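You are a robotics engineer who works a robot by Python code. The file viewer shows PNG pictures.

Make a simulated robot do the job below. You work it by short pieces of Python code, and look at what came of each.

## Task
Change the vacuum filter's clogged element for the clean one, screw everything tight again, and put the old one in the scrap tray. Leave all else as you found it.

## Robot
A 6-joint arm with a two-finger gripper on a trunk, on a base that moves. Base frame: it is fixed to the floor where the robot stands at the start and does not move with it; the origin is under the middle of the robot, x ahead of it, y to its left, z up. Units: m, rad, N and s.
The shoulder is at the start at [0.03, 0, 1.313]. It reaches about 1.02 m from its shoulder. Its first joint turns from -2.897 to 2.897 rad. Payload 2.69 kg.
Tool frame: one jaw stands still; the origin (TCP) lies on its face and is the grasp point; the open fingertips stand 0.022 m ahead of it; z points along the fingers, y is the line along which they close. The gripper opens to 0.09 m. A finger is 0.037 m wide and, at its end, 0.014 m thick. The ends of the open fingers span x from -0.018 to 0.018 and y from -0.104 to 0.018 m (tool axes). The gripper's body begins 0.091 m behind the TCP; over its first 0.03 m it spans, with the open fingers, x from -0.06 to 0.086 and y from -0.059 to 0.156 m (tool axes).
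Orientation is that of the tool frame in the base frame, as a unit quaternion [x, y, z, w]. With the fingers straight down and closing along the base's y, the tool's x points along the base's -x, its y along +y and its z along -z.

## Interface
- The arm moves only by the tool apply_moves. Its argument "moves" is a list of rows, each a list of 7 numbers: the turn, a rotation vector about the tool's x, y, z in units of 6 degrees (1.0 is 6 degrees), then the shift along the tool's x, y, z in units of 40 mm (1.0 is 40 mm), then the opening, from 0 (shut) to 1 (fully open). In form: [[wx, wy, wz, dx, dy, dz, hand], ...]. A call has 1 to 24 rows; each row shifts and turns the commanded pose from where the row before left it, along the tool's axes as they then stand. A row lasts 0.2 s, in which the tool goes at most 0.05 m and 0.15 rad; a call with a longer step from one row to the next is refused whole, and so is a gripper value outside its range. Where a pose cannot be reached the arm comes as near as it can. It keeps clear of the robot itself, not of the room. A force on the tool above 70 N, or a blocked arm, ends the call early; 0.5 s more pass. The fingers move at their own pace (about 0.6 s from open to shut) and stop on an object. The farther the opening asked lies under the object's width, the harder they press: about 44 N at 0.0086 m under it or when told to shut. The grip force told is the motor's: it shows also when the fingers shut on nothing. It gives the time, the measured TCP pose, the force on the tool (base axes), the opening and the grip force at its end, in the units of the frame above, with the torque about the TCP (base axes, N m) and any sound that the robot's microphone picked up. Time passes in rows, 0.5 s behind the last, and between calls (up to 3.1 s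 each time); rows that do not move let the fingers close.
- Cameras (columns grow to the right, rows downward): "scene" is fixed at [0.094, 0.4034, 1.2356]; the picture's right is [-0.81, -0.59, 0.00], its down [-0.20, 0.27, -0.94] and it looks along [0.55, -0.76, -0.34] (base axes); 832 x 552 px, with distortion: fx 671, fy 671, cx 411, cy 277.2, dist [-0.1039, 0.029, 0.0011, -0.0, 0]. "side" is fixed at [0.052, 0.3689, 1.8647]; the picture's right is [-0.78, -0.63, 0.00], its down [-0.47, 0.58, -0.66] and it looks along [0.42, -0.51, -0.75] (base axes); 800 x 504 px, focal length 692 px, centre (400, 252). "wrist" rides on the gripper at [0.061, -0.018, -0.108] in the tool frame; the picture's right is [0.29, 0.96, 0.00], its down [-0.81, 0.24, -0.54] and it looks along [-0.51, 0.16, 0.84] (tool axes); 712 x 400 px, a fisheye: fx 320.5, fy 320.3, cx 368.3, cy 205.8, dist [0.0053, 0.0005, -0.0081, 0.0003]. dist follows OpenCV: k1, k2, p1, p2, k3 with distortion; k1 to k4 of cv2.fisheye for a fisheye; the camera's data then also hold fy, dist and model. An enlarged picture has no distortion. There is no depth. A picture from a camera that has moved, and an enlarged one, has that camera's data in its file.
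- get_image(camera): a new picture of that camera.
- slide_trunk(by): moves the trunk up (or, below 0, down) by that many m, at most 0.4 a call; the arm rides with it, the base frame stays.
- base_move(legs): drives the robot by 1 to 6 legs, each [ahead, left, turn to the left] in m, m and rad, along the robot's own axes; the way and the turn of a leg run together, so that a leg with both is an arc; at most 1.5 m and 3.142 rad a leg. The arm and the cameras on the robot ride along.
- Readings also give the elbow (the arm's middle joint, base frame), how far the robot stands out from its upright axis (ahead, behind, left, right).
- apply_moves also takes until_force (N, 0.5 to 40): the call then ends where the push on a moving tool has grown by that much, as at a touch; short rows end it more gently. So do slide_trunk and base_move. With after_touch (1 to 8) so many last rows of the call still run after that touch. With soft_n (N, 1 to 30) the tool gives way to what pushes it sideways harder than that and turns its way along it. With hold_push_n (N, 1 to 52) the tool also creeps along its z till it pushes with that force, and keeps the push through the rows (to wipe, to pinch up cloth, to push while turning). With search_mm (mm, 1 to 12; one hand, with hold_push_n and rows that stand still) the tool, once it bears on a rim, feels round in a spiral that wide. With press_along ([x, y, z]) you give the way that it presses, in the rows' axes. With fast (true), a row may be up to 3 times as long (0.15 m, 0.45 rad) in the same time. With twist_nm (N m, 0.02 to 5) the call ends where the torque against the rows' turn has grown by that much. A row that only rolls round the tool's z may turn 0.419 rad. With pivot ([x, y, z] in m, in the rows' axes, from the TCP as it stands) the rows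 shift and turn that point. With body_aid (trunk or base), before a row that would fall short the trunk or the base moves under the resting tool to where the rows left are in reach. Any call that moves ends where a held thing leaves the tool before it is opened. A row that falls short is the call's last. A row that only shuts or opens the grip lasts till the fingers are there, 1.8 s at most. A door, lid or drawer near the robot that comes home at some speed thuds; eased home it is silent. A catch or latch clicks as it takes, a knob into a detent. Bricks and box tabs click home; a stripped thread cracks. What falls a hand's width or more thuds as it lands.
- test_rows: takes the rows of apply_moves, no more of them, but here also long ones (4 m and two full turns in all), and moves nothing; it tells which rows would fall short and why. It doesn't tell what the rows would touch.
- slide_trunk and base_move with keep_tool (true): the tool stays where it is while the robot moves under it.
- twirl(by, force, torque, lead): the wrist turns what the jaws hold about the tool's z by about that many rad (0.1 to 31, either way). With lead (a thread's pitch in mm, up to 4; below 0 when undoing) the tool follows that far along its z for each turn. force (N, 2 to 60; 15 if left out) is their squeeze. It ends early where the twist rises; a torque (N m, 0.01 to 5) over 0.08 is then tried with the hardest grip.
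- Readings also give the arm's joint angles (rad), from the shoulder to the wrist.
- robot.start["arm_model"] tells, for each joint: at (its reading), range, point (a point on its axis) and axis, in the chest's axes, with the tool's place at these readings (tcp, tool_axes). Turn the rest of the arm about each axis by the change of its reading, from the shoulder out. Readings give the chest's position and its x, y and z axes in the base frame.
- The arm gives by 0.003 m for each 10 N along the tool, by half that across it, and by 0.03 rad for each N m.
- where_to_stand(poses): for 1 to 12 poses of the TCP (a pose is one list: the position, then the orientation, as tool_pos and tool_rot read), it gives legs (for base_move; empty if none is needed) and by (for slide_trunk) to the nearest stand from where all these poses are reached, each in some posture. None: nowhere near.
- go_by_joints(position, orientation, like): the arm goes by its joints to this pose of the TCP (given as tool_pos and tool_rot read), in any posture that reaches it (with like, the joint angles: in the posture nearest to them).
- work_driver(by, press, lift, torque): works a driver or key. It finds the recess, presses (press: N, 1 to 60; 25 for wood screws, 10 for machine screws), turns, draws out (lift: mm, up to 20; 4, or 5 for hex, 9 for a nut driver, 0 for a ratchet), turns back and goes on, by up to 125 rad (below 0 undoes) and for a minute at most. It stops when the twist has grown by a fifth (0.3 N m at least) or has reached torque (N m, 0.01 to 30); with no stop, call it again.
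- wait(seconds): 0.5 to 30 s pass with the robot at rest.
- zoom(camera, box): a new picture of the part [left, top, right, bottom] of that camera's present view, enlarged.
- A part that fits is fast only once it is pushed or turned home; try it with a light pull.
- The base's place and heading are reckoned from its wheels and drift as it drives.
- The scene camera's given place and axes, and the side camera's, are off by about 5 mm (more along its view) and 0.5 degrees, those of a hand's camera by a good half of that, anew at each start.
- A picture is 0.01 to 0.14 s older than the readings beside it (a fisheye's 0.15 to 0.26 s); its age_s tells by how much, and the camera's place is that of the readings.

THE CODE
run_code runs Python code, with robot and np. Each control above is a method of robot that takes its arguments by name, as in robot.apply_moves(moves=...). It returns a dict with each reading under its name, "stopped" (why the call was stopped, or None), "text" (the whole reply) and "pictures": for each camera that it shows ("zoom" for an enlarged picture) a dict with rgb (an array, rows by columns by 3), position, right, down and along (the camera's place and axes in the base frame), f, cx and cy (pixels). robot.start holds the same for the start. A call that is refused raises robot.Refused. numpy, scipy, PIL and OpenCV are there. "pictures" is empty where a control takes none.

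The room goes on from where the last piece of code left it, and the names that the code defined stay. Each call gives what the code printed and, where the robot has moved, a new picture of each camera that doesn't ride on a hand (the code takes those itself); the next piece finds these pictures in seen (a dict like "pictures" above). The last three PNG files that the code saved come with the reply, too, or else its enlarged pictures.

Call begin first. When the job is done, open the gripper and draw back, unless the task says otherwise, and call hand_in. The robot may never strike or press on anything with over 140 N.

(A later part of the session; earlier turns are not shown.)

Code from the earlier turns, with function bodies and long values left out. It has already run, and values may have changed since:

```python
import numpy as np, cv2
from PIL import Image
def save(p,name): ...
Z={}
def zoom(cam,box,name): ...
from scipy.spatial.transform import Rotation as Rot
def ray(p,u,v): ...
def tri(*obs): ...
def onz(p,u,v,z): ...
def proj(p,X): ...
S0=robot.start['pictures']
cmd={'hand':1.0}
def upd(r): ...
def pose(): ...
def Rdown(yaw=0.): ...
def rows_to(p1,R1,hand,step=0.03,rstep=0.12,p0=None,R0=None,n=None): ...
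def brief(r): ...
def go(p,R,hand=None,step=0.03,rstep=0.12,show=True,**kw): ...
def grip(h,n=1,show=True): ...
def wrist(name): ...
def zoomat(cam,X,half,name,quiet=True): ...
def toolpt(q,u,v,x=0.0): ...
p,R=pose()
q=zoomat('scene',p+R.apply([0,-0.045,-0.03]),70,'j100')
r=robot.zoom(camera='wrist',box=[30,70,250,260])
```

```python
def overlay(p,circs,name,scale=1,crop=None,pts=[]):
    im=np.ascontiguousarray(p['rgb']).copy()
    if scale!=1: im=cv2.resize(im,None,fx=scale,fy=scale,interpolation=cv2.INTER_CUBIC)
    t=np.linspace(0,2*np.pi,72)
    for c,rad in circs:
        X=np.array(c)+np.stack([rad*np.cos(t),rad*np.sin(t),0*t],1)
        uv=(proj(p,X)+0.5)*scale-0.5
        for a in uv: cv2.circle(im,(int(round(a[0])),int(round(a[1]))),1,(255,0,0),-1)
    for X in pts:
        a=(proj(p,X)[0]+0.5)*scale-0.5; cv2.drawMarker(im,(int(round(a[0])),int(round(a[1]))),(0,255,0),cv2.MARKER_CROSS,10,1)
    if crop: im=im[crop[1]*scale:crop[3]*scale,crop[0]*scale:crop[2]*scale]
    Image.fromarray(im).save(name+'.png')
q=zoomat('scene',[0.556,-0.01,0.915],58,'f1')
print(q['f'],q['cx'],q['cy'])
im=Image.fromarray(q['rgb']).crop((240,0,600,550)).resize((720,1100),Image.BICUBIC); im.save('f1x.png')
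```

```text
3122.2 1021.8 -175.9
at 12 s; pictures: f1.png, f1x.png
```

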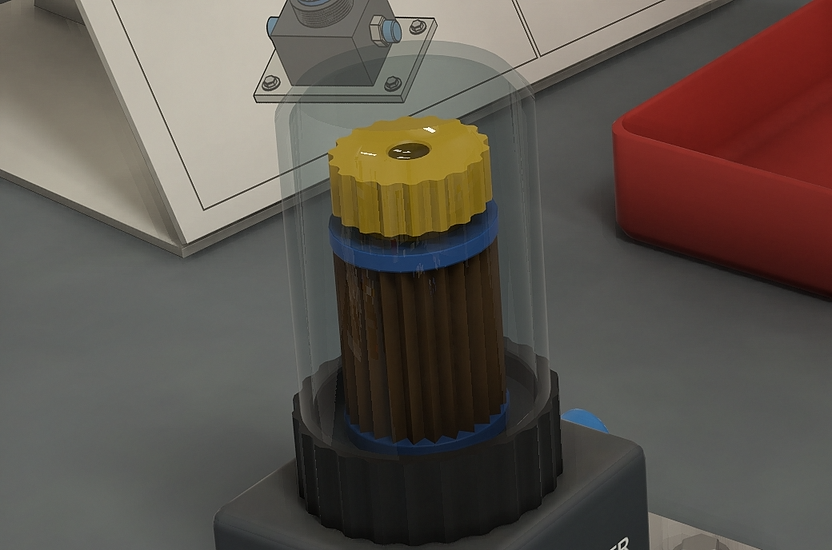

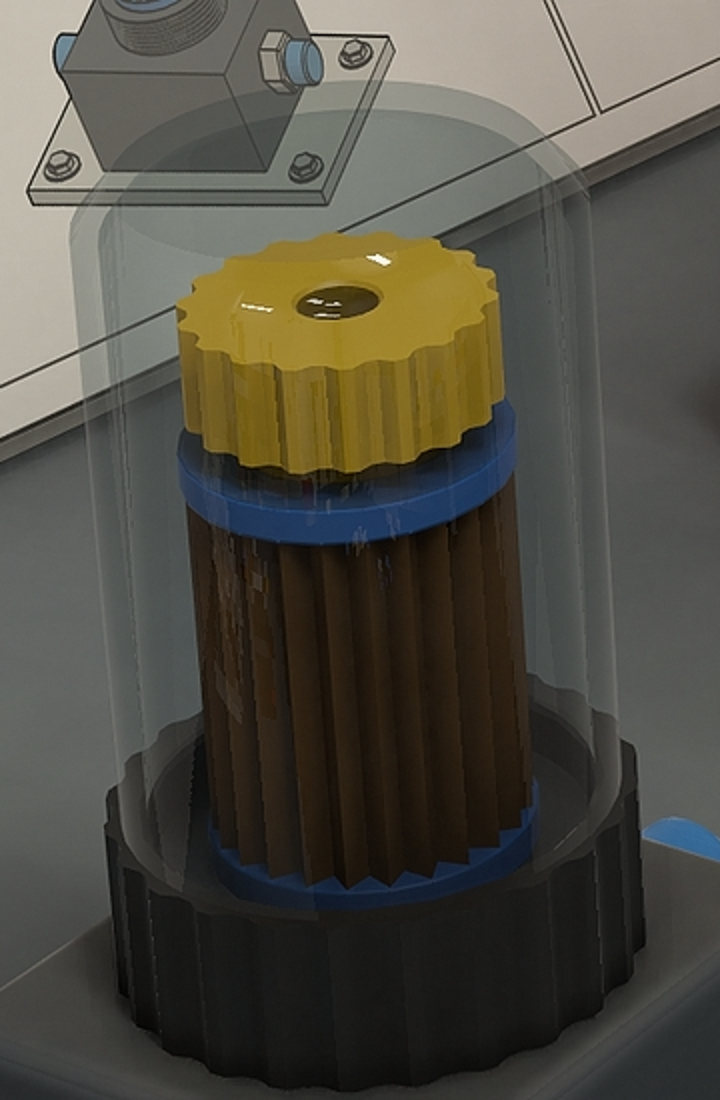

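```python
from scipy.optimize import least_squares
q=Z['f1']
ax=onz(q,409,151,0.9449); print(ax)
def x2(pts): return [((u+0.5)/2-0.5+240,(v+0.5)/2-0.5) for u,v in pts]
def fitcirc(q,pts,c=None,z=None,rad=None):
    # horizontal circle; fix either centre xy (c) or height z
    def unpack(x):
        if c is not None: return np.array([c[0],c[1]]),x[0],(x[1] if rad is None else rad)
        return x[:2],z,(x[2] if rad is None else rad)
    def f(x):
        cc,zz,rr=unpack(x)
        return [np.linalg.norm(onz(q,u,v,zz)[:2]-cc)-rr for u,v in pts]
    if c is not None: x0=[z or 0.9,0.02]
    else:
        m=np.mean([onz(q,u,v,z)[:2] for u,v in pts],0);x0=[m[0],m[1],0.015]
    s=least_squares(f,x0,x_scale=0.001);cc,zz,rr=unpack(s.x)
    return cc.round(4),round(zz,4),round(rr,4),np.round(np.array(s.fun)*1000,2)
print('nut top',fitcirc(q,x2([(177,307),(188,350),(272,368),(375,368),(458,339),(498,290),(470,250),(385,233),(247,250)]),c=ax,z=0.945))
print('nut bot',fitcirc(q,x2([(186,430),(245,466),(285,472),(368,472),(415,462),(460,443),(504,400)]),c=ax,z=0.93))
print('cap top',fitcirc(q,x2([(178,460),(210,492),(260,508),(330,513),(400,504),(470,477),(510,438),(514,418)]),c=ax,z=0.925))
print('cap bot',fitcirc(q,x2([(180,490),(215,522),(270,541),(340,545),(410,533),(480,503),(515,462)]),c=ax,z=0.92))
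print('lowcap top',fitcirc(q,x2([(211,840),(240,872),(320,890),(400,886),(480,860),(535,810)]),c=ax,z=0.88))
print('ring top',fitcirc(q,x2([(106,822),(112,862),(190,912),(330,925),(470,905),(580,850),(637,780),(620,725)]),c=ax,z=0.885))
print('ring bot',fitcirc(q,x2([(119,985),(165,1055),(265,1088),(380,1091),(505,1065),(600,1005),(646,940)]),c=ax,z=0.865))
print('bowl top',fitcirc(q,x2([(128,200),(190,250),(260,262),(330,85),(400,83),(470,98),(200,110)]),c=ax,z=0.965))
overlay(q,[([ax[0],ax[1],z],r_) for z,r_ in [(0.96,0.0275),(0.90,0.0275),(0.967,0.022)]],'ov',scale=2,crop=(240,0,600,550))
```

```text
[ 0.55725829 -0.00939427  0.9449    ]
nut top (array([ 0.5573, -0.0094]), np.float64(0.9451), np.float64(0.0173), array([-0.3 ,  0.84, -0.56,  0.35, -0.14, -0.44,  0.12, -0.19,  0.32]))
nut bot (array([ 0.5573, -0.0094]), np.float64(0.9331), np.float64(0.017), array([ 0.12, -0.09, -0.3 ,  0.21,  0.19, -0.07, -0.06]))
cap top (array([ 0.5573, -0.0094]), np.float64(0.929), np.float64(0.0178), array([ 0.3 ,  0.1 ,  0.01,  0.07,  0.06, -0.22, -0.25, -0.05]))
cap bot (array([ 0.5573, -0.0094]), np.float64(0.9253), np.float64(0.0178), array([ 0.34, -0.24,  0.08,  0.28, -0.05, -0.26, -0.14]))
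lowcap top (array([ 0.5573, -0.0094]), np.float64(0.8837), np.float64(0.0181), array([ 0.06,  0.52,  0.02, -0.07, -0.26, -0.28]))
ring top (array([ 0.5573, -0.0094]), np.float64(0.8859), np.float64(0.029), array([-0.12,  0.95,  1.03, -0.28, -0.28, -0.9 , -0.14, -0.26]))
ring bot (array([ 0.5573, -0.0094]), np.float64(0.8654), np.float64(0.0289), array([ 0.17,  0.5 ,  0.17, -0.02,  0.11, -0.86, -0.06]))
bowl top (array([ 0.5573, -0.0094]), np.float64(0.9605), np.float64(0.0226), array([-1.4 ,  0.21,  0.66,  0.05,  0.51, -0.37,  0.35]))
at 12 s; pictures: ov.png
```

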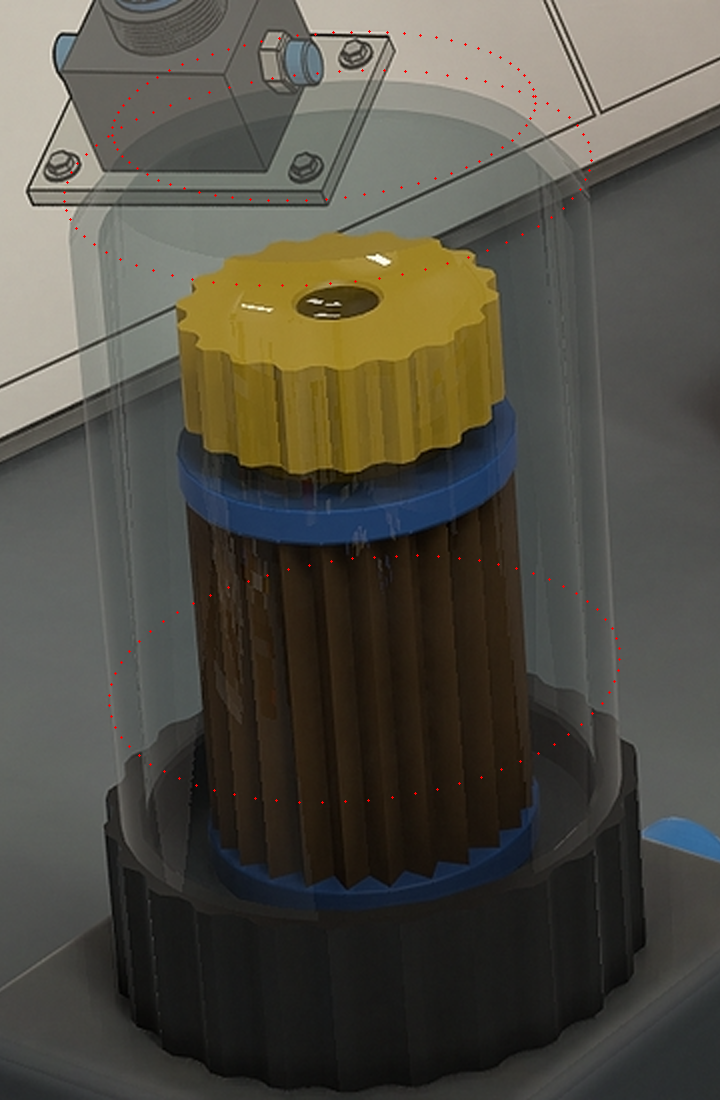

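```python
def edge(q):
    g=q['rgb'].astype(float); m=(g[...,2]-g[...,0])>8
    ys,xs=np.nonzero(m); return xs.mean().round(2),ys.mean().round(2)
p0,R0=pose()
X=p0+R0.apply([0,0.005,0.0])
for i in range(8):
    if i<4: r=upd(robot.apply_moves(moves=[[0,0,0,0,0,0,1.0]]))
    else: r=upd(robot.wait(seconds=0.5))
    q=zoomat('scene',X,40,'t')
    print(r['tool_pos'],r['tool_rot'],r['joint angles'],r['chest position'],edge(q),q['f'])
print(r['text'])
```

```text
[0.3907, -0.1191, 1.16] [0.172, 0.985, -0.001, 0.0] [0.319, 0.258, 0.0, 2.316, -0.003, 0.564, 0.03] [0.0031, -0.0005, 1.3118] (np.float64(410.21), np.float64(226.34)) 4497.0
[0.3907, -0.1191, 1.1601] [0.172, 0.985, -0.001, 0.0] [0.319, 0.258, 0.0, 2.316, -0.003, 0.564, 0.03] [0.003, -0.0004, 1.3118] (np.float64(409.94), np.float64(226.42)) 4497.0
[0.3907, -0.1191, 1.16] [0.173, 0.985, -0.001, 0.0] [0.319, 0.258, 0.0, 2.318, -0.003, 0.564, 0.03] [0.003, -0.0005, 1.3118] (np.float64(409.79), np.float64(226.42)) 4497.0
[0.3907, -0.1191, 1.16] [0.173, 0.985, -0.001, 0.0] [0.319, 0.258, 0.0, 2.318, -0.003, 0.564, 0.03] [0.003, -0.0004, 1.3118] (np.float64(409.82), np.float64(226.44)) 4497.0
[0.3907, -0.1191, 1.16] [0.173, 0.985, -0.001, 0.0] [0.319, 0.258, 0.0, 2.318, -0.003, 0.564, 0.03] [0.003, -0.0004, 1.3118] (np.float64(409.8), np.float64(226.47)) 4497.0
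[0.3907, -0.1191, 1.1601] [0.173, 0.985, -0.001, 0.0] [0.319, 0.258, 0.0, 2.318, -0.003, 0.564, 0.03] [0.003, -0.0004, 1.3118] (np.float64(409.76), np.float64(226.43)) 4497.0
[0.3907, -0.1191, 1.16] [0.173, 0.985, -0.001, 0.0] [0.319, 0.258, 0.0, 2.318, -0.003, 0.564, 0.03] [0.003, -0.0004, 1.3118] (np.float64(409.78), np.float64(226.45)) 4497.0
[0.3907, -0.1191, 1.16] [0.173, 0.985, -0.001, 0.0] [0.319, 0.258, 0.0, 2.318, -0.003, 0.564, 0.03] [0.003, -0.0004, 1.3118] (np.float64(409.77), np.float64(226.44)) 4497.0
clock: 15.2
tool_pos: [0.3907, -0.1191, 1.16]
tool_rot: [0.173, 0.985, -0.001, 0.0]
contact_force: [0.5, 0.4, -0.5]
mean force: [-0.02, 0.36, -0.05]
ft_torque: [0.0, 0.03, 0.0]
opening: 0.09
grasp_force: 0.0
joint angles: [0.319, 0.258, 0.0, 2.318, -0.003, 0.564, 0.03]
elbow: [0.1649, -0.0456, 1.6939]
trunk travel left (down, up): [-0.381, 0.159]
robot x, y, heading: [-0.0033, 0.002, -0.001]
stands out: [0.505, 0.27, 0.27, 0.27]
chest position: [0.003, -0.0004, 1.3118]
chest axes: [[1.0, 0.0, -0.0021], [0.0, 1.0, 0.0006], [0.0021, -0.0006, 1.0]]
at 15 s; pictures: scene, side, t.png
```

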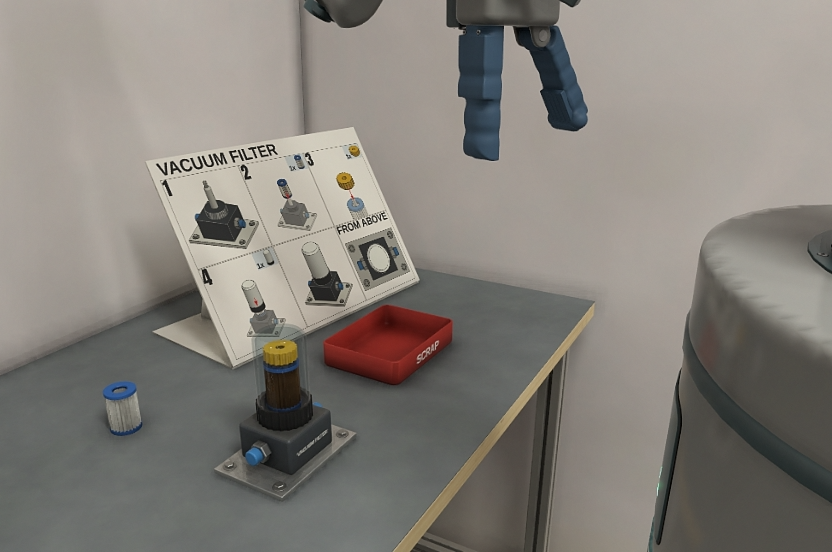

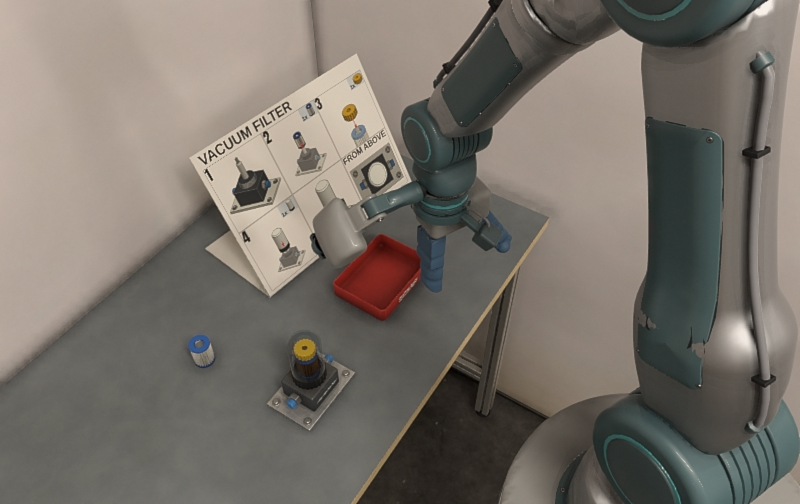

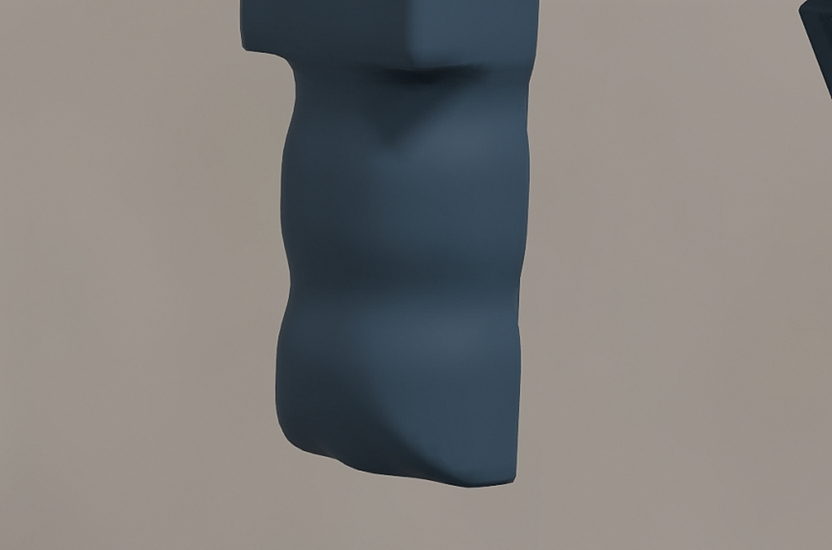

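```python
C={'p':pose()[0].copy(),'R':pose()[1]}
log=[]
def track(rows,pivot=None):
    p,R=C['p'].copy(),C['R']
    pv=np.zeros(3) if pivot is None else np.array(pivot)
    for w in rows:
        c=p+R.apply(pv)+R.apply(np.array(w[3:6])*0.04)
        R=R*Rot.from_rotvec(np.array(w[:3])*np.radians(6))
        p=c-R.apply(pv)
    C['p'],C['R']=p,R
def resync():
    C['p'],C['R']=pose()
def run(rows,**kw):
    r=upd(robot.apply_moves(moves=rows,**kw));cmd['hand']=rows[-1][6]
    if r['stopped'] or any(k in kw for k in('hold_push_n','soft_n')): resync()
    else: track(rows,kw.get('pivot'))
    return r
def dev():
    p,R=pose(); return ((p-C['p'])*1000).round(1),np.degrees((R*C['R'].inv()).as_rotvec()).round(2)
def go(p,R,hand=None,step=0.03,rstep=0.12,show=True,settle=0,**kw):
    if hand is None: hand=cmd['hand']
    rows=rows_to(p,R,hand,step,rstep,p0=C['p'],R0=C['R'])+[[0,0,0,0,0,0,hand]]*settle
    for i in range(0,len(rows),24):
        r=run(rows[i:i+24],**kw)
        if r['stopped']: break
    if show: brief(r); print('   dev',*dev())
    return r
def brief(r):
    p=np.array(r['tool_pos']);R=Rot.from_quat(r['tool_rot'])
    e=(R*Rot.from_quat([0,1,0,0]).inv()).as_euler('ZYX',degrees=True)
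    print('pos',p.round(4).tolist(),'ypr',e.round(2).tolist(),'F',r.get('mean force',r['contact_force']),'T',r['ft_torque'],'open',r['opening'],'g',r['grasp_force'],'stop',r['stopped'],'t',r['clock'])
    for l in r['text'].split('\n'):
        if not l.startswith(('clock','tool_pos','tool_rot','contact_force','ft_torque','opening','grasp_force','joint angles','elbow','trunk travel','robot x','stands out','chest ','at ','mean force','joints allow')): print('   |',l)
def over(c,z,yawdeg,off):
    R=Rdown(np.radians(yawdeg)); return np.array([c[0],c[1],z])+R.apply([0,off,0]),R
AX=np.array([0.5565,-0.0095])
go(*over(AX,1.10,-20,0.04))
W=[]
for yaw in [-60,-120,-60,0,60,120]:
    go(*over(AX,1.01,yaw,0.04),settle=4)
    q=zoomat('wrist',[AX[0],AX[1],0.93],55,'wy%d'%len(W)); q['tp'],q['tR']=pose(); q['Cp'],q['CR']=C['p'].copy(),C['R']; W.append(q)
    print(q['f'],q['cx'],q['cy'],q['rgb'].shape)
def sheet(ims,name,cols=3,w=500):
    ims=[Image.fromarray(i).resize((w,int(w*i.shape[0]/i.shape[1]))) for i in ims];h=max(i.size[1] for i in ims)
    S=Image.new('RGB',(w*cols,h*((len(ims)+cols-1)//cols)))
    for k,i in enumerate(ims): S.paste(i,((k%cols)*w,(k//cols)*h))
    S.save(name+'.png')
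sheet([q['rgb'] for q in W],'sheet')
```

```text
pos [0.5694, 0.0297, 1.1011] ypr [-19.92, -0.09, 0.13] F [-1.0, 0.1, -0.2] T [0.0, -0.01, -0.03] open 0.09 g 0.0 stop None t 17.9
   dev [-0.8  1.6  1.1] [ 0.09 -0.13  0.08]
pos [0.5902, 0.0102, 1.0108] ypr [-59.84, 0.27, 0.24] F [0.16, 0.01, -0.47] T [-0.03, -0.04, 0.0] open 0.09 g 0.0 stop None t 20.0
   dev [-0.9 -0.3  0.8] [ 0.35 -0.07  0.16]
996.7 595.2 684.5 (712, 712, 3)
pos [0.5897, -0.0289, 1.0102] ypr [-119.84, 0.41, -0.03] F [0.1, -0.21, -0.19] T [0.01, 0.01, 0.03] open 0.09 g 0.1 stop None t 22.7
   dev [-1.4  0.6  0.2] [ 0.37 -0.18  0.16]
999.2 584.7 692.0 (712, 712, 3)
pos [0.589, 0.0112, 1.0104] ypr [-60.0, 0.1, -0.06] F [-0.2, -0.01, -0.06] T [0.02, -0.01, 0.0] open 0.09 g 0.0 stop None t 25.4
   dev [-2.1  0.7  0.4] [ 0.06  0.1  -0.  ]
998.5 595.4 681.5 (712, 712, 3)
pos [0.5561, 0.0313, 1.0103] ypr [-0.0, -0.23, 0.11] F [0.18, -0.02, 0.08] T [-0.01, -0.02, 0.02] open 0.09 g 0.1 stop None t 28.1
   dev [-0.4  0.8  0.3] [ 0.11 -0.23 -0.  ]
987.4 606.0 697.8 (712, 712, 3)
pos [0.5205, 0.0115, 1.0101] ypr [60.0, -0.02, 0.26] F [0.09, -0.13, -0.07] T [-0.01, -0.02, 0.03] open 0.09 g 0.1 stop None t 30.8
   dev [-1.4  1.   0.1] [0.14 0.21 0.  ]
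991.7 598.9 694.6 (712, 712, 3)
pos [0.5207, -0.0293, 1.0103] ypr [120.16, -0.31, -0.08] F [-0.28, -0.19, -0.06] T [-0.02, 0.0, 0.02] open 0.09 g 0.1 stop None t 33.5
   dev [-1.2  0.2  0.3] [0.31 0.08 0.16]
995.4 584.7 702.1 (712, 712, 3)
at 34 s; pictures: scene, side, wy4.png, wy5.png, sheet.png
```

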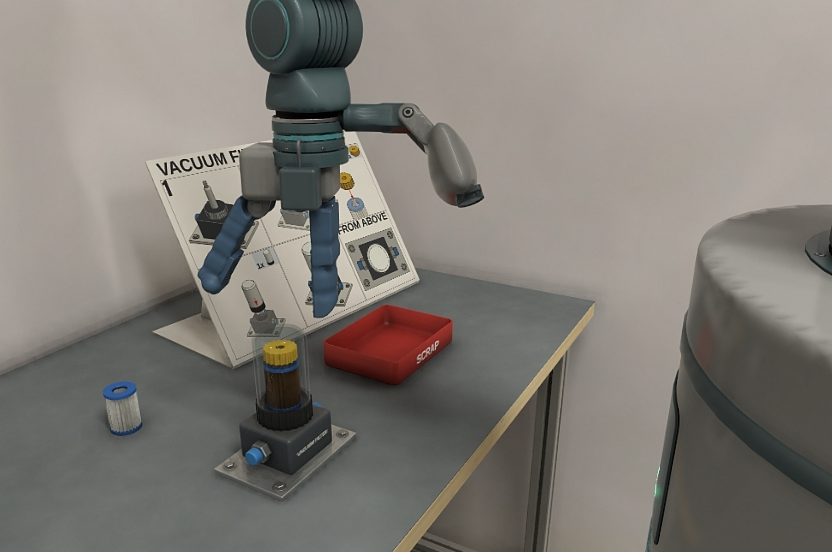

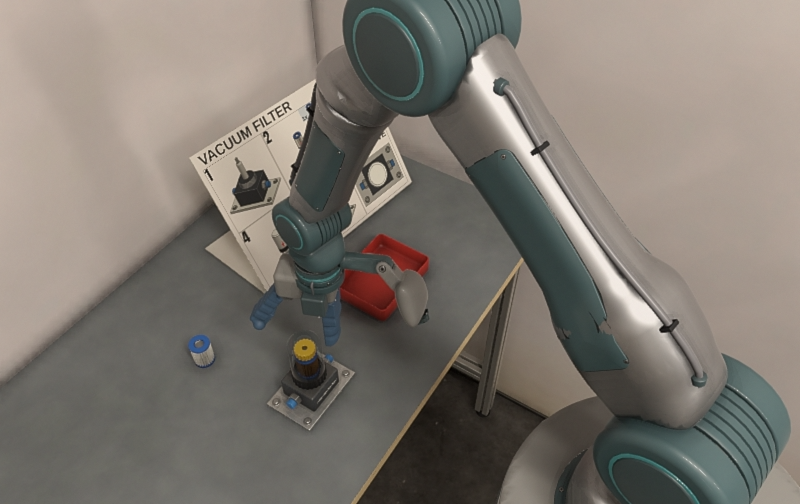

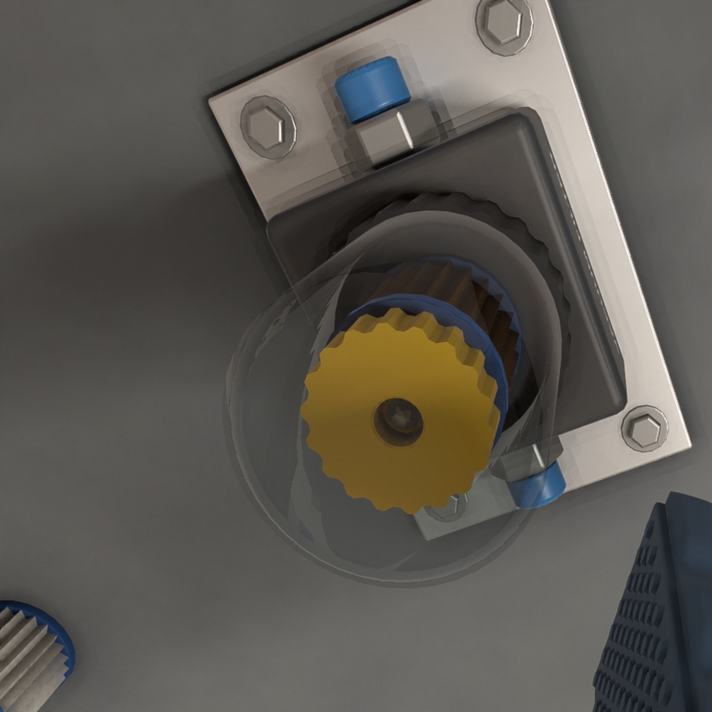

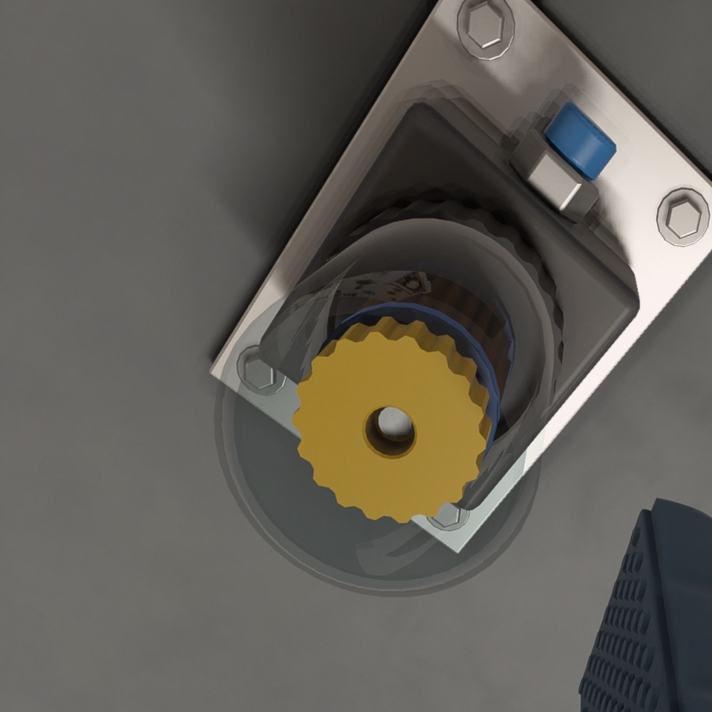

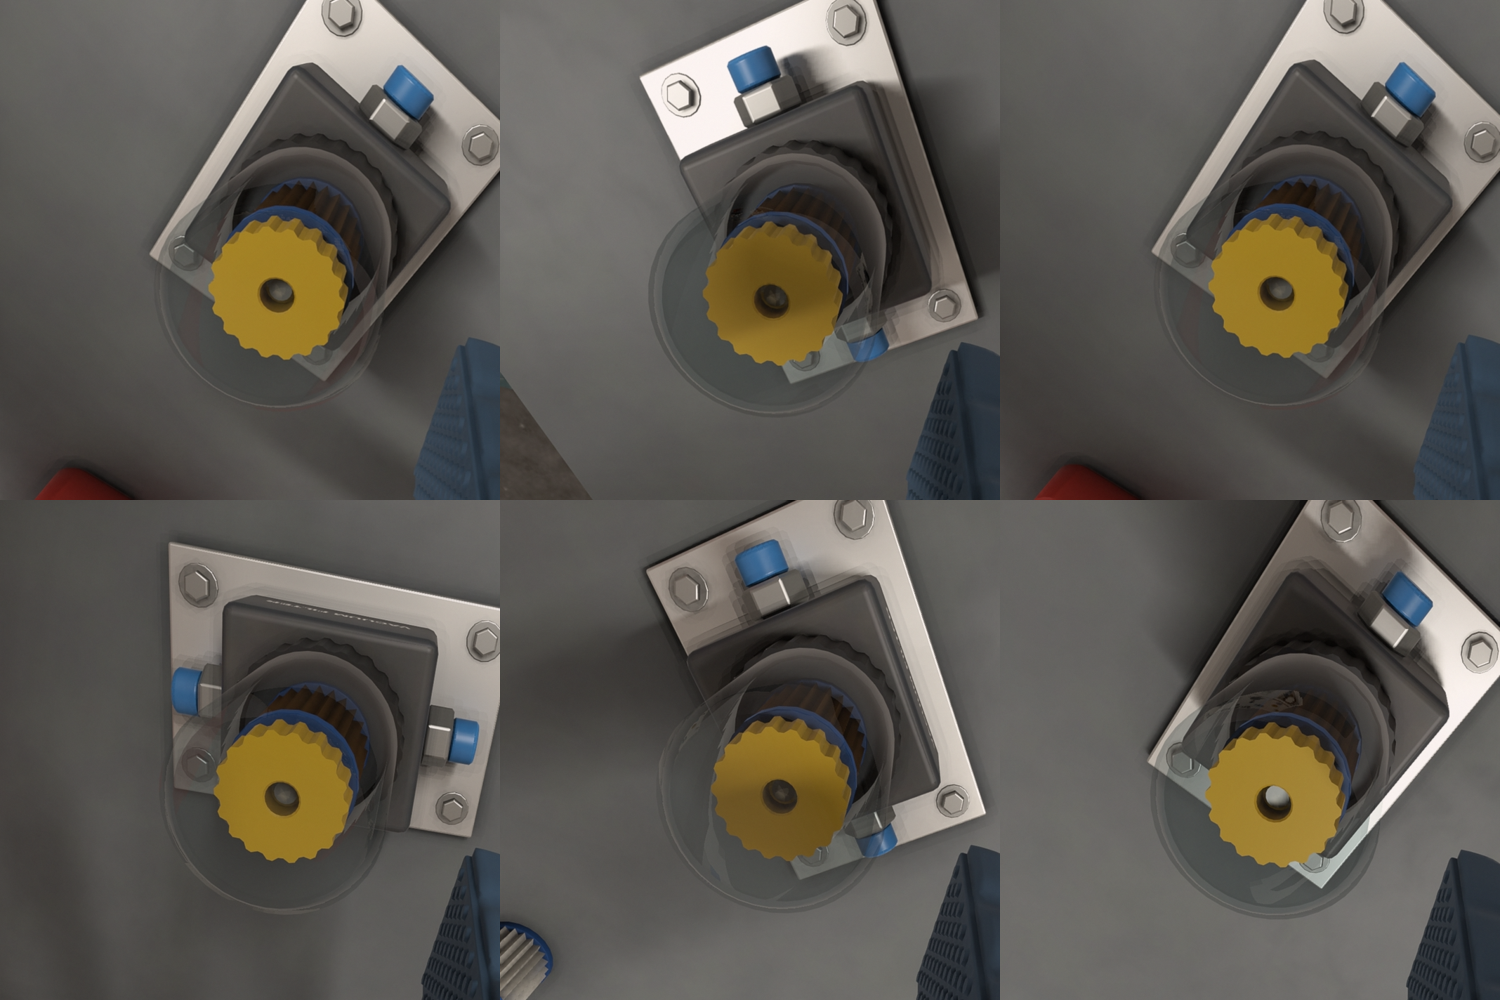

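```python
C['p']=C['p']+np.array([-1.2,0.6,0.4])/1000
for q in W: q['Cp']=q['Cp']+np.array([-1.2,0.6,0.4])/1000
def hole(q,u0,v0,r0=25,dr=8):
    g=cv2.GaussianBlur(q['rgb'].astype(np.float32),(0,0),0.8); s=g[...,0]+g[...,1]-2*g[...,2]*0.8
    from scipy.ndimage import map_coordinates
    for it in range(3):
        P=[]
        for a in np.linspace(0,2*np.pi,60,endpoint=False):
            rr=np.arange(r0-dr,r0+dr,0.25);val=map_coordinates(s,[v0+rr*np.sin(a),u0+rr*np.cos(a)],order=1)
            k=np.argmax(np.gradient(val));P.append([u0+rr[k]*np.cos(a),v0+rr[k]*np.sin(a)])
        (u0,v0),(a,b),_=cv2.fitEllipse(np.array(P,np.float32));r0=(a+b)/4;dr=5
    return u0,v0,a,b
k=712/500
H=[hole(q,u*k,v*k) for q,(u,v) in zip(W,[(277,295),(271,300),(276,293),(282,298),(280,296),(274,302)])]
print(np.round(H,1))
print(tri(*[(q,h[0],h[1]) for q,h in zip(W,H)]))
for q,h in zip(W,H): print(onz(q,h[0],h[1],0.945).round(4), q['tR'].inv().apply(np.array(q['position'])-q['tp']).round(4))
sheet([q['rgb'] for q in W[:2]],'sheetA',cols=2,w=712)
sheet([q['rgb'] for q in W[2:4]],'sheetB',cols=2,w=712)
```

```text
[[394.1 420.4  46.1  51.2]
 [386.1 428.5  46.   51.2]
 [394.2 417.8  46.   51.3]
 [401.1 425.3  46.   51.2]
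 [398.1 421.8  46.   51.7]
 [389.7 430.6  46.5  51.3]]
(array([ 0.5566, -0.0083,  0.9459]), [0.0024, 0.004, 0.0026, 0.0028, 0.0033, 0.0034])
[ 0.5591 -0.0085  0.945 ] [ 0.063  -0.0184 -0.1091]
[ 0.5574 -0.0125  0.945 ] [ 0.0615 -0.0184 -0.1097]
[ 0.5592 -0.008   0.945 ] [ 0.0614 -0.0171 -0.1082]
[ 0.5571 -0.0056  0.945 ] [ 0.0615 -0.0173 -0.1094]
[ 0.5537 -0.0071  0.945 ] [ 0.0609 -0.0202 -0.1088]
[ 0.5533 -0.009   0.945 ] [ 0.0603 -0.0209 -0.1083]
at 34 s; pictures: sheetA.png, sheetB.png
```

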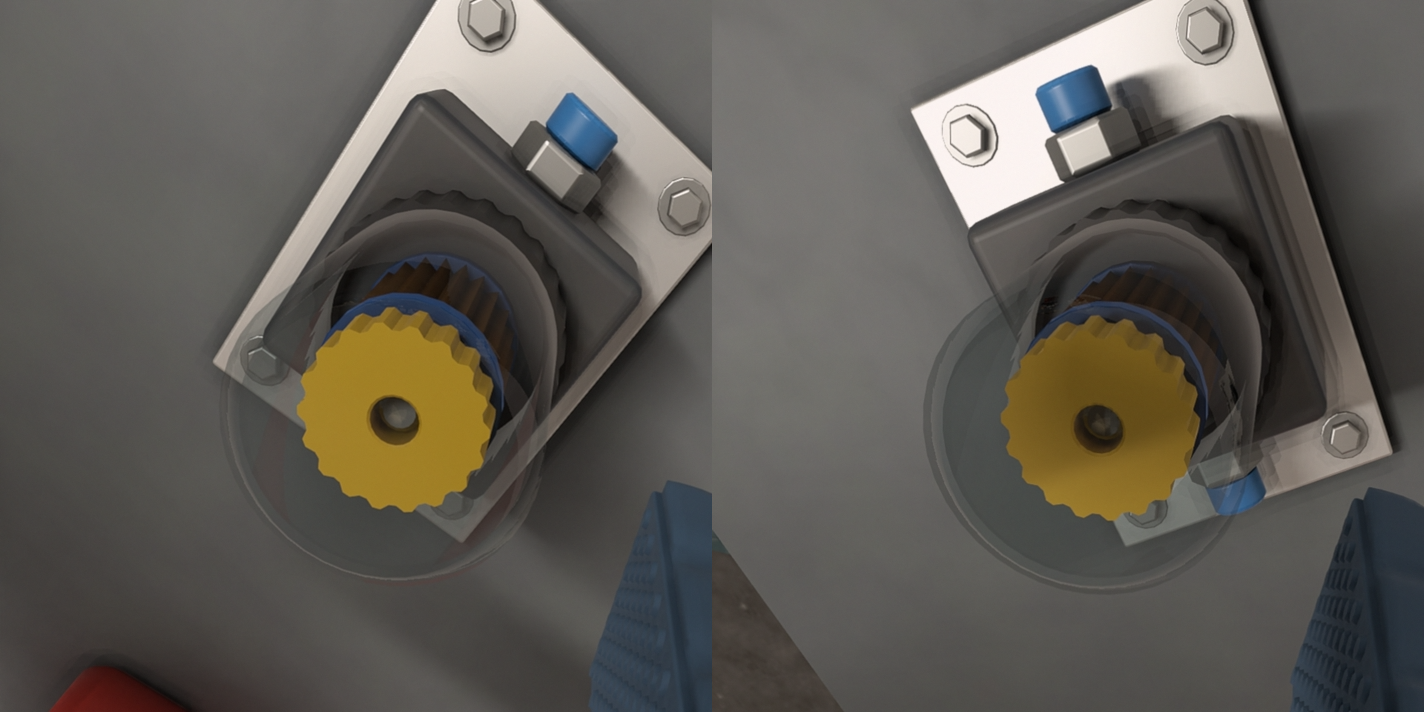

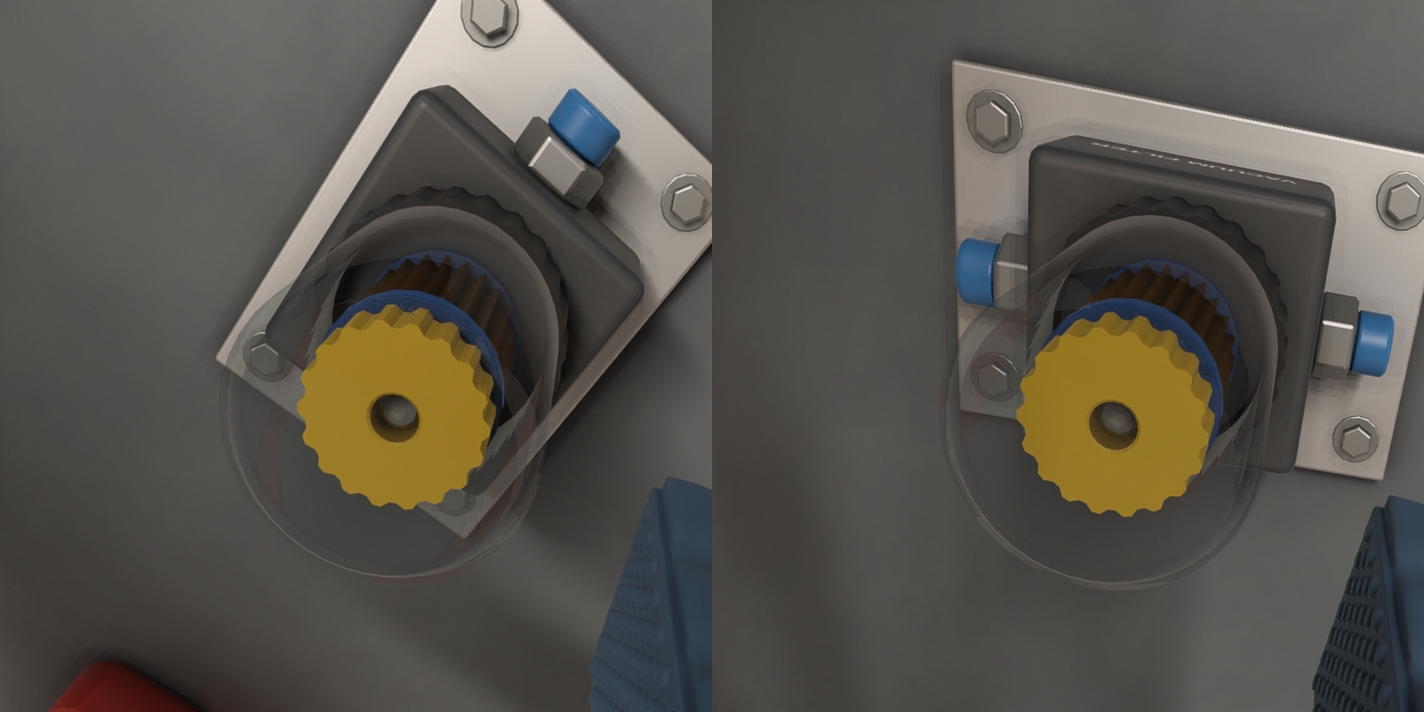

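```python
picks=[dict(b=[(486,17),(684,208),(262,359)],c=[(213,362),(462,541)]),
dict(b=[(254,135),(491,29),(632,437)],c=[(200,109),(679,452),(414,545)]),
dict(b=[(489,13),(687,204),(265,355)],c=[(216,358),(466,538)]),
dict(b=[(280,121),(690,202),(643,441),(281,378)],c=[(241,61),(670,479),(249,410)]),
dict(b=[(266,128),(503,22),(645,430)],c=[(209,99),(690,446),(427,540)]),
dict(b=[(485,25),(683,217),(260,369)],c=[(211,374),(458,552)])]
P0=np.array([[0.5565,-0.008,0.945],[0.5163,0.0407,0.827],[0.5815,0.0487,0.828],[0.5289,-0.0667,0.828],[0.594,-0.059,0.828],[0.5054,0.048,0.822],[0.5946,0.0589,0.822],[0.5187,-0.0791,0.822],[0.608,-0.068,0.822]])
obs=[]
for i,(q,pk) in enumerate(zip(W,picks)):
    obs.append((i,0,H[i][0],H[i][1]))
    uv=proj(q,P0)
    for key,idx in(('b',[1,2,3,4]),('c',[5,6,7,8])):
        for u,v in pk[key]:
            j=idx[np.argmin(np.linalg.norm(uv[idx]-[u,v],axis=1))];obs.append((i,j,u,v))
def camR(q): return Rot.from_matrix(np.stack([q['right'],q['down'],q['along']],1))
Rm0=Rot.concatenate([q['tR'].inv()*camR(q) for q in W]).mean()
print([np.degrees((Rm0.inv()*q['tR'].inv()*camR(q)).as_rotvec()).round(2) for q in W])
tm0=np.array([0.061,-0.018,-0.108])
def mk(q,p,R,tm,Rm):
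    M=(R*Rm).as_matrix();d=dict(q);d.update(position=p+R.apply(tm),right=M[:,0],down=M[:,1],along=M[:,2]);return d
def res(x):
    tm=tm0+x[:3];Rm=Rm0*Rot.from_rotvec(x[3:6]);P=P0+x[6:33].reshape(9,3);D=x[33:].reshape(6,6)
    out=list(x[:3]/0.003)+list(x[3:6]/0.006)+list((D[:,:3]/0.0005).ravel())+list((D[:,3:]/0.002).ravel())
    cams=[mk(q,q['Cp']+D[i,:3],Rot.from_rotvec(D[i,3:])*q['CR'],tm,Rm) for i,q in enumerate(W)]
    for i,j,u,v in obs: out+=list((proj(cams[i],P[j])[0]-[u,v])/0.7)
    return np.array(out)
s=least_squares(res,np.zeros(33+36),x_scale=0.001)
x=s.x;cov=np.linalg.inv(s.jac.T@s.jac);sd=np.sqrt(np.diag(cov))
TM=tm0+x[:3];RM=Rm0*Rot.from_rotvec(x[3:6])
print('mount',x[:3]*1000,sd[:3]*1000,np.degrees(x[3:6]),np.degrees(sd[3:6]))
PP=P0+x[6:33].reshape(9,3);print(PP.round(4));print((sd[6:9]*1000).round(2))
print((x[33:].reshape(6,6)*1000).round(2));print('rms',np.sqrt(np.mean(s.fun[42:]**2)))
print(PP[1:5].mean(0),PP[5:].mean(0))
```

```text
[array([-0.07,  0.02, -0.02]), array([-0.03, -0.03,  0.03]), array([ 0.04, -0.08,  0.03]), array([-0.07, -0.05, -0.12]), array([0.  , 0.13, 0.07]), array([0.13, 0.01, 0.01])]
mount [ 0.61378259 -3.88601954  0.00758118] [2.864419   0.9502697  2.99756826] [ 0.04972205 -0.10261395  0.00214314] [0.16900177 0.20886063 0.29481907]
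[[ 0.5553 -0.01    0.9462]
 [ 0.5165  0.0387  0.8285]
 [ 0.5814  0.0464  0.8275]
 [ 0.5288 -0.0671  0.8282]
 [ 0.5937 -0.0596  0.8288]
 [ 0.5043  0.0474  0.8255]
 [ 0.5906  0.058   0.8266]
 [ 0.5192 -0.0792  0.8252]
 [ 0.607  -0.0688  0.8242]]
[0.23 0.24 8.74]
[[-0.38 -0.15  0.11  1.22 -0.89  1.1 ]
 [ 0.14 -0.07  0.12  2.04 -2.84  0.57]
 [-0.38  0.03 -0.   -2.96  1.93 -0.12]
 [ 0.55  0.44  0.06 -2.14 -2.05 -1.2 ]
 [-0.02 -0.07 -0.07 -0.23  3.47 -0.08]
 [ 0.09 -0.18 -0.21  1.99  0.67 -0.29]]
rms 0.8155288030847285
[ 0.55510736 -0.01041099  0.82823663] [ 0.55525766 -0.01065313  0.82539307]
at 34 s; pictures: none, as the robot has not moved
```

```python
AX=np.array([0.5553,-0.0102])
go(*over(AX,1.01,0,0.04),show=False)
go(*over(AX,0.995,0,-0.004),settle=3)
p,R=over(AX,0.972,0,-0.004)
r=go(p,R,step=0.001,until_force=2.0)
r=upd(robot.wait(seconds=0.5));brief(r)
q=zoomat('scene',[0.556,-0.01,0.95],58,'t1')
go(*over(AX,1.0,0,-0.004),settle=3)
```

```text
pos [0.557, -0.0151, 0.9962] ypr [0.11, 0.11, 0.11] F [0.42, -0.35, 0.07] T [-0.03, 0.0, -0.02] open 0.09 g 0.0 stop None t 38.6
   dev [ 1.7 -0.9  1.2] [0.11 0.11 0.11]
pos [0.5552, -0.0158, 0.9849] ypr [0.11, 0.11, 0.11] F [0.2, 0.4, 1.6] T [0.0, -0.02, 0.02] open 0.09 g 0.0 stop stopped in row 13: the force on the tool changed by as much as was asked; the commanded pose now lies on the row's line, as far along as the tool got t 41.7
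   | stopped in row 13: the force on the tool changed by as much as was asked; the commanded pose now lies on the row's line, as far along as the tool got
   dev [0. 0. 0.] [0. 0. 0.]
pos [0.5551, -0.0158, 0.9849] ypr [0.11, -0.0, 0.11] F [0.62, -0.35, 1.02] T [0.02, -0.05, -0.03] open 0.09 g 0.0 stop None t 42.2
pos [0.5561, -0.0118, 1.0018] ypr [0.11, 0.11, 0.11] F [-0.53, -0.14, 0.33] T [0.01, -0.01, 0.0] open 0.09 g 0.0 stop None t 43.1
   dev [0.8 2.4 1.8] [0.11 0.11 0.11]
at 43 s; pictures: scene, side, t1.png
```

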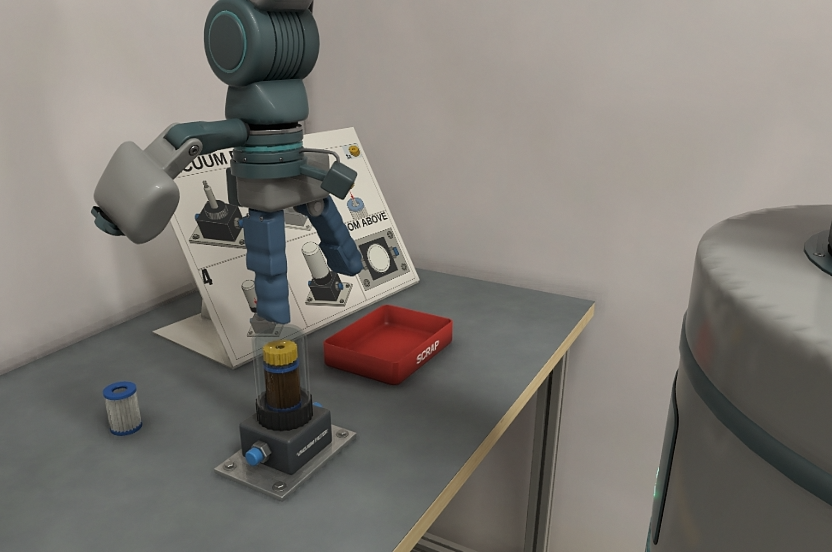

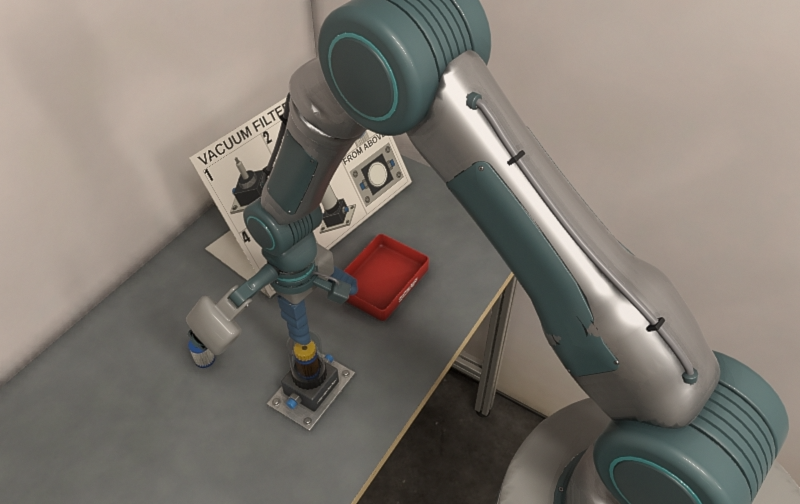

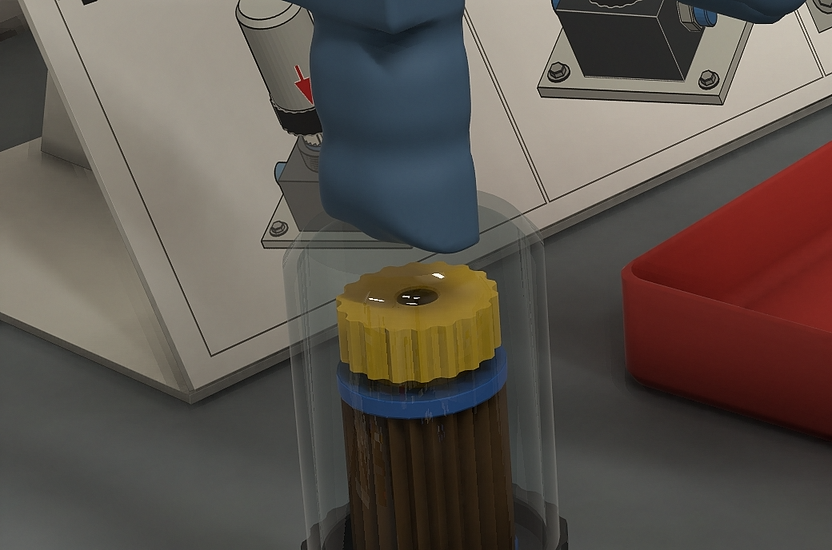

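```python
C['p']=np.array([0.5554,-0.0126,1.0]);C['R']=Rot.from_rotvec(np.radians([-0.11,-0.11,-0.11]))*Rdown(0)
def run(rows,**kw):
    p0,R0=C['p'].copy(),C['R']
    r=upd(robot.apply_moves(moves=rows,**kw));cmd['hand']=rows[-1][6]
    if any(k in kw for k in('hold_push_n','soft_n')): resync()
    elif r['stopped']:
        if "on the row's line" in r['stopped'] and 'after_touch' not in kw:
            pm,Rm=pose();best=None
            for w in rows:
                ps,Rs=C['p'].copy(),C['R']
                for f in np.linspace(0,1,21):
                    C['p'],C['R']=ps.copy(),Rs;track([[a*f for a in w]],kw.get('pivot'))
                    e=np.linalg.norm(C['p']-pm)**2+(0.1*(C['R'].inv()*Rm).magnitude())**2
                    if best is None or e<best[0]: best=(e,C['p'].copy(),C['R'])
            C['p'],C['R']=best[1],best[2]
        else: resync();print('RESYNC')
    else: track(rows,kw.get('pivot'))
    return r
def still(n=4,show=True):
    r=run([[0,0,0,0,0,0,cmd['hand']]]*n)
    if show:
        brief(r);print('   dev',*dev(),'Ftool',C['R'].inv().apply(r.get('mean force',r['contact_force'])).round(1))
    return r
go(*over(AX,1.0,-60,0.032),settle=3)
go(*over(AX,0.924,-60,0.032),step=0.005,until_force=4)
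still()
r=go(*over(AX,0.924,-60,0.025),step=0.0005,until_force=2)
still()
print('off',C['R'].inv().apply(C['p']-np.r_[AX,0]))
q=zoomat('scene',[0.556,-0.01,0.93],75,'t1')
wrist('w')
```

```text
pos [0.5846, 0.0052, 1.0001] ypr [-59.9, 0.43, 0.28] F [0.01, -0.37, 0.24] T [-0.02, 0.02, 0.0] open 0.09 g 0.1 stop None t 45.6
   dev [ 1.6 -0.6  0.1] [ 0.51 -0.03  0.1 ]
pos [0.5834, 0.0059, 0.9252] ypr [-59.84, 0.43, 0.28] F [-0.6, -1.0, -0.3] T [0.0, -0.02, 0.0] open 0.09 g 0.0 stop None t 49.3
   dev [0.4 0.1 1.2] [ 0.51 -0.03  0.16]
pos [0.5837, 0.0057, 0.9253] ypr [-59.84, 0.43, 0.28] F [-0.02, -0.01, 0.13] T [0.03, 0.03, 0.01] open 0.09 g 0.1 stop None t 50.2
   dev [ 0.7 -0.1  1.3] [ 0.51 -0.03  0.16] Ftool [ 0.  -0.  -0.1]
pos [0.5794, 0.0033, 0.9231] ypr [-59.84, 0.37, 0.18] F [0.9, 1.6, -0.2] T [-0.02, 0.07, 0.04] open 0.09 g 0.1 stop stopped in row 11: the force on the tool changed by as much as was asked; the commanded pose now lies on the row's line, as far along as the tool got t 52.9
   | stopped in row 11: the force on the tool changed by as much as was asked; the commanded pose now lies on the row's line, as far along as the tool got
   dev [ 0.2 -0.3 -0.9] [0.41 0.03 0.16]
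pos [0.5794, 0.0033, 0.9231] ypr [-59.84, 0.37, 0.18] F [1.06, 0.62, -0.09] T [0.0, 0.04, 0.03] open 0.09 g 0.0 stop None t 53.8
   dev [ 0.2 -0.3 -0.9] [0.41 0.03 0.16] Ftool [0.  1.2 0.1]
off [ 2.14185464e-16  2.76133333e-02 -9.24000000e-01]
at 54 s; pictures: scene, side, t1.png, w.png
```

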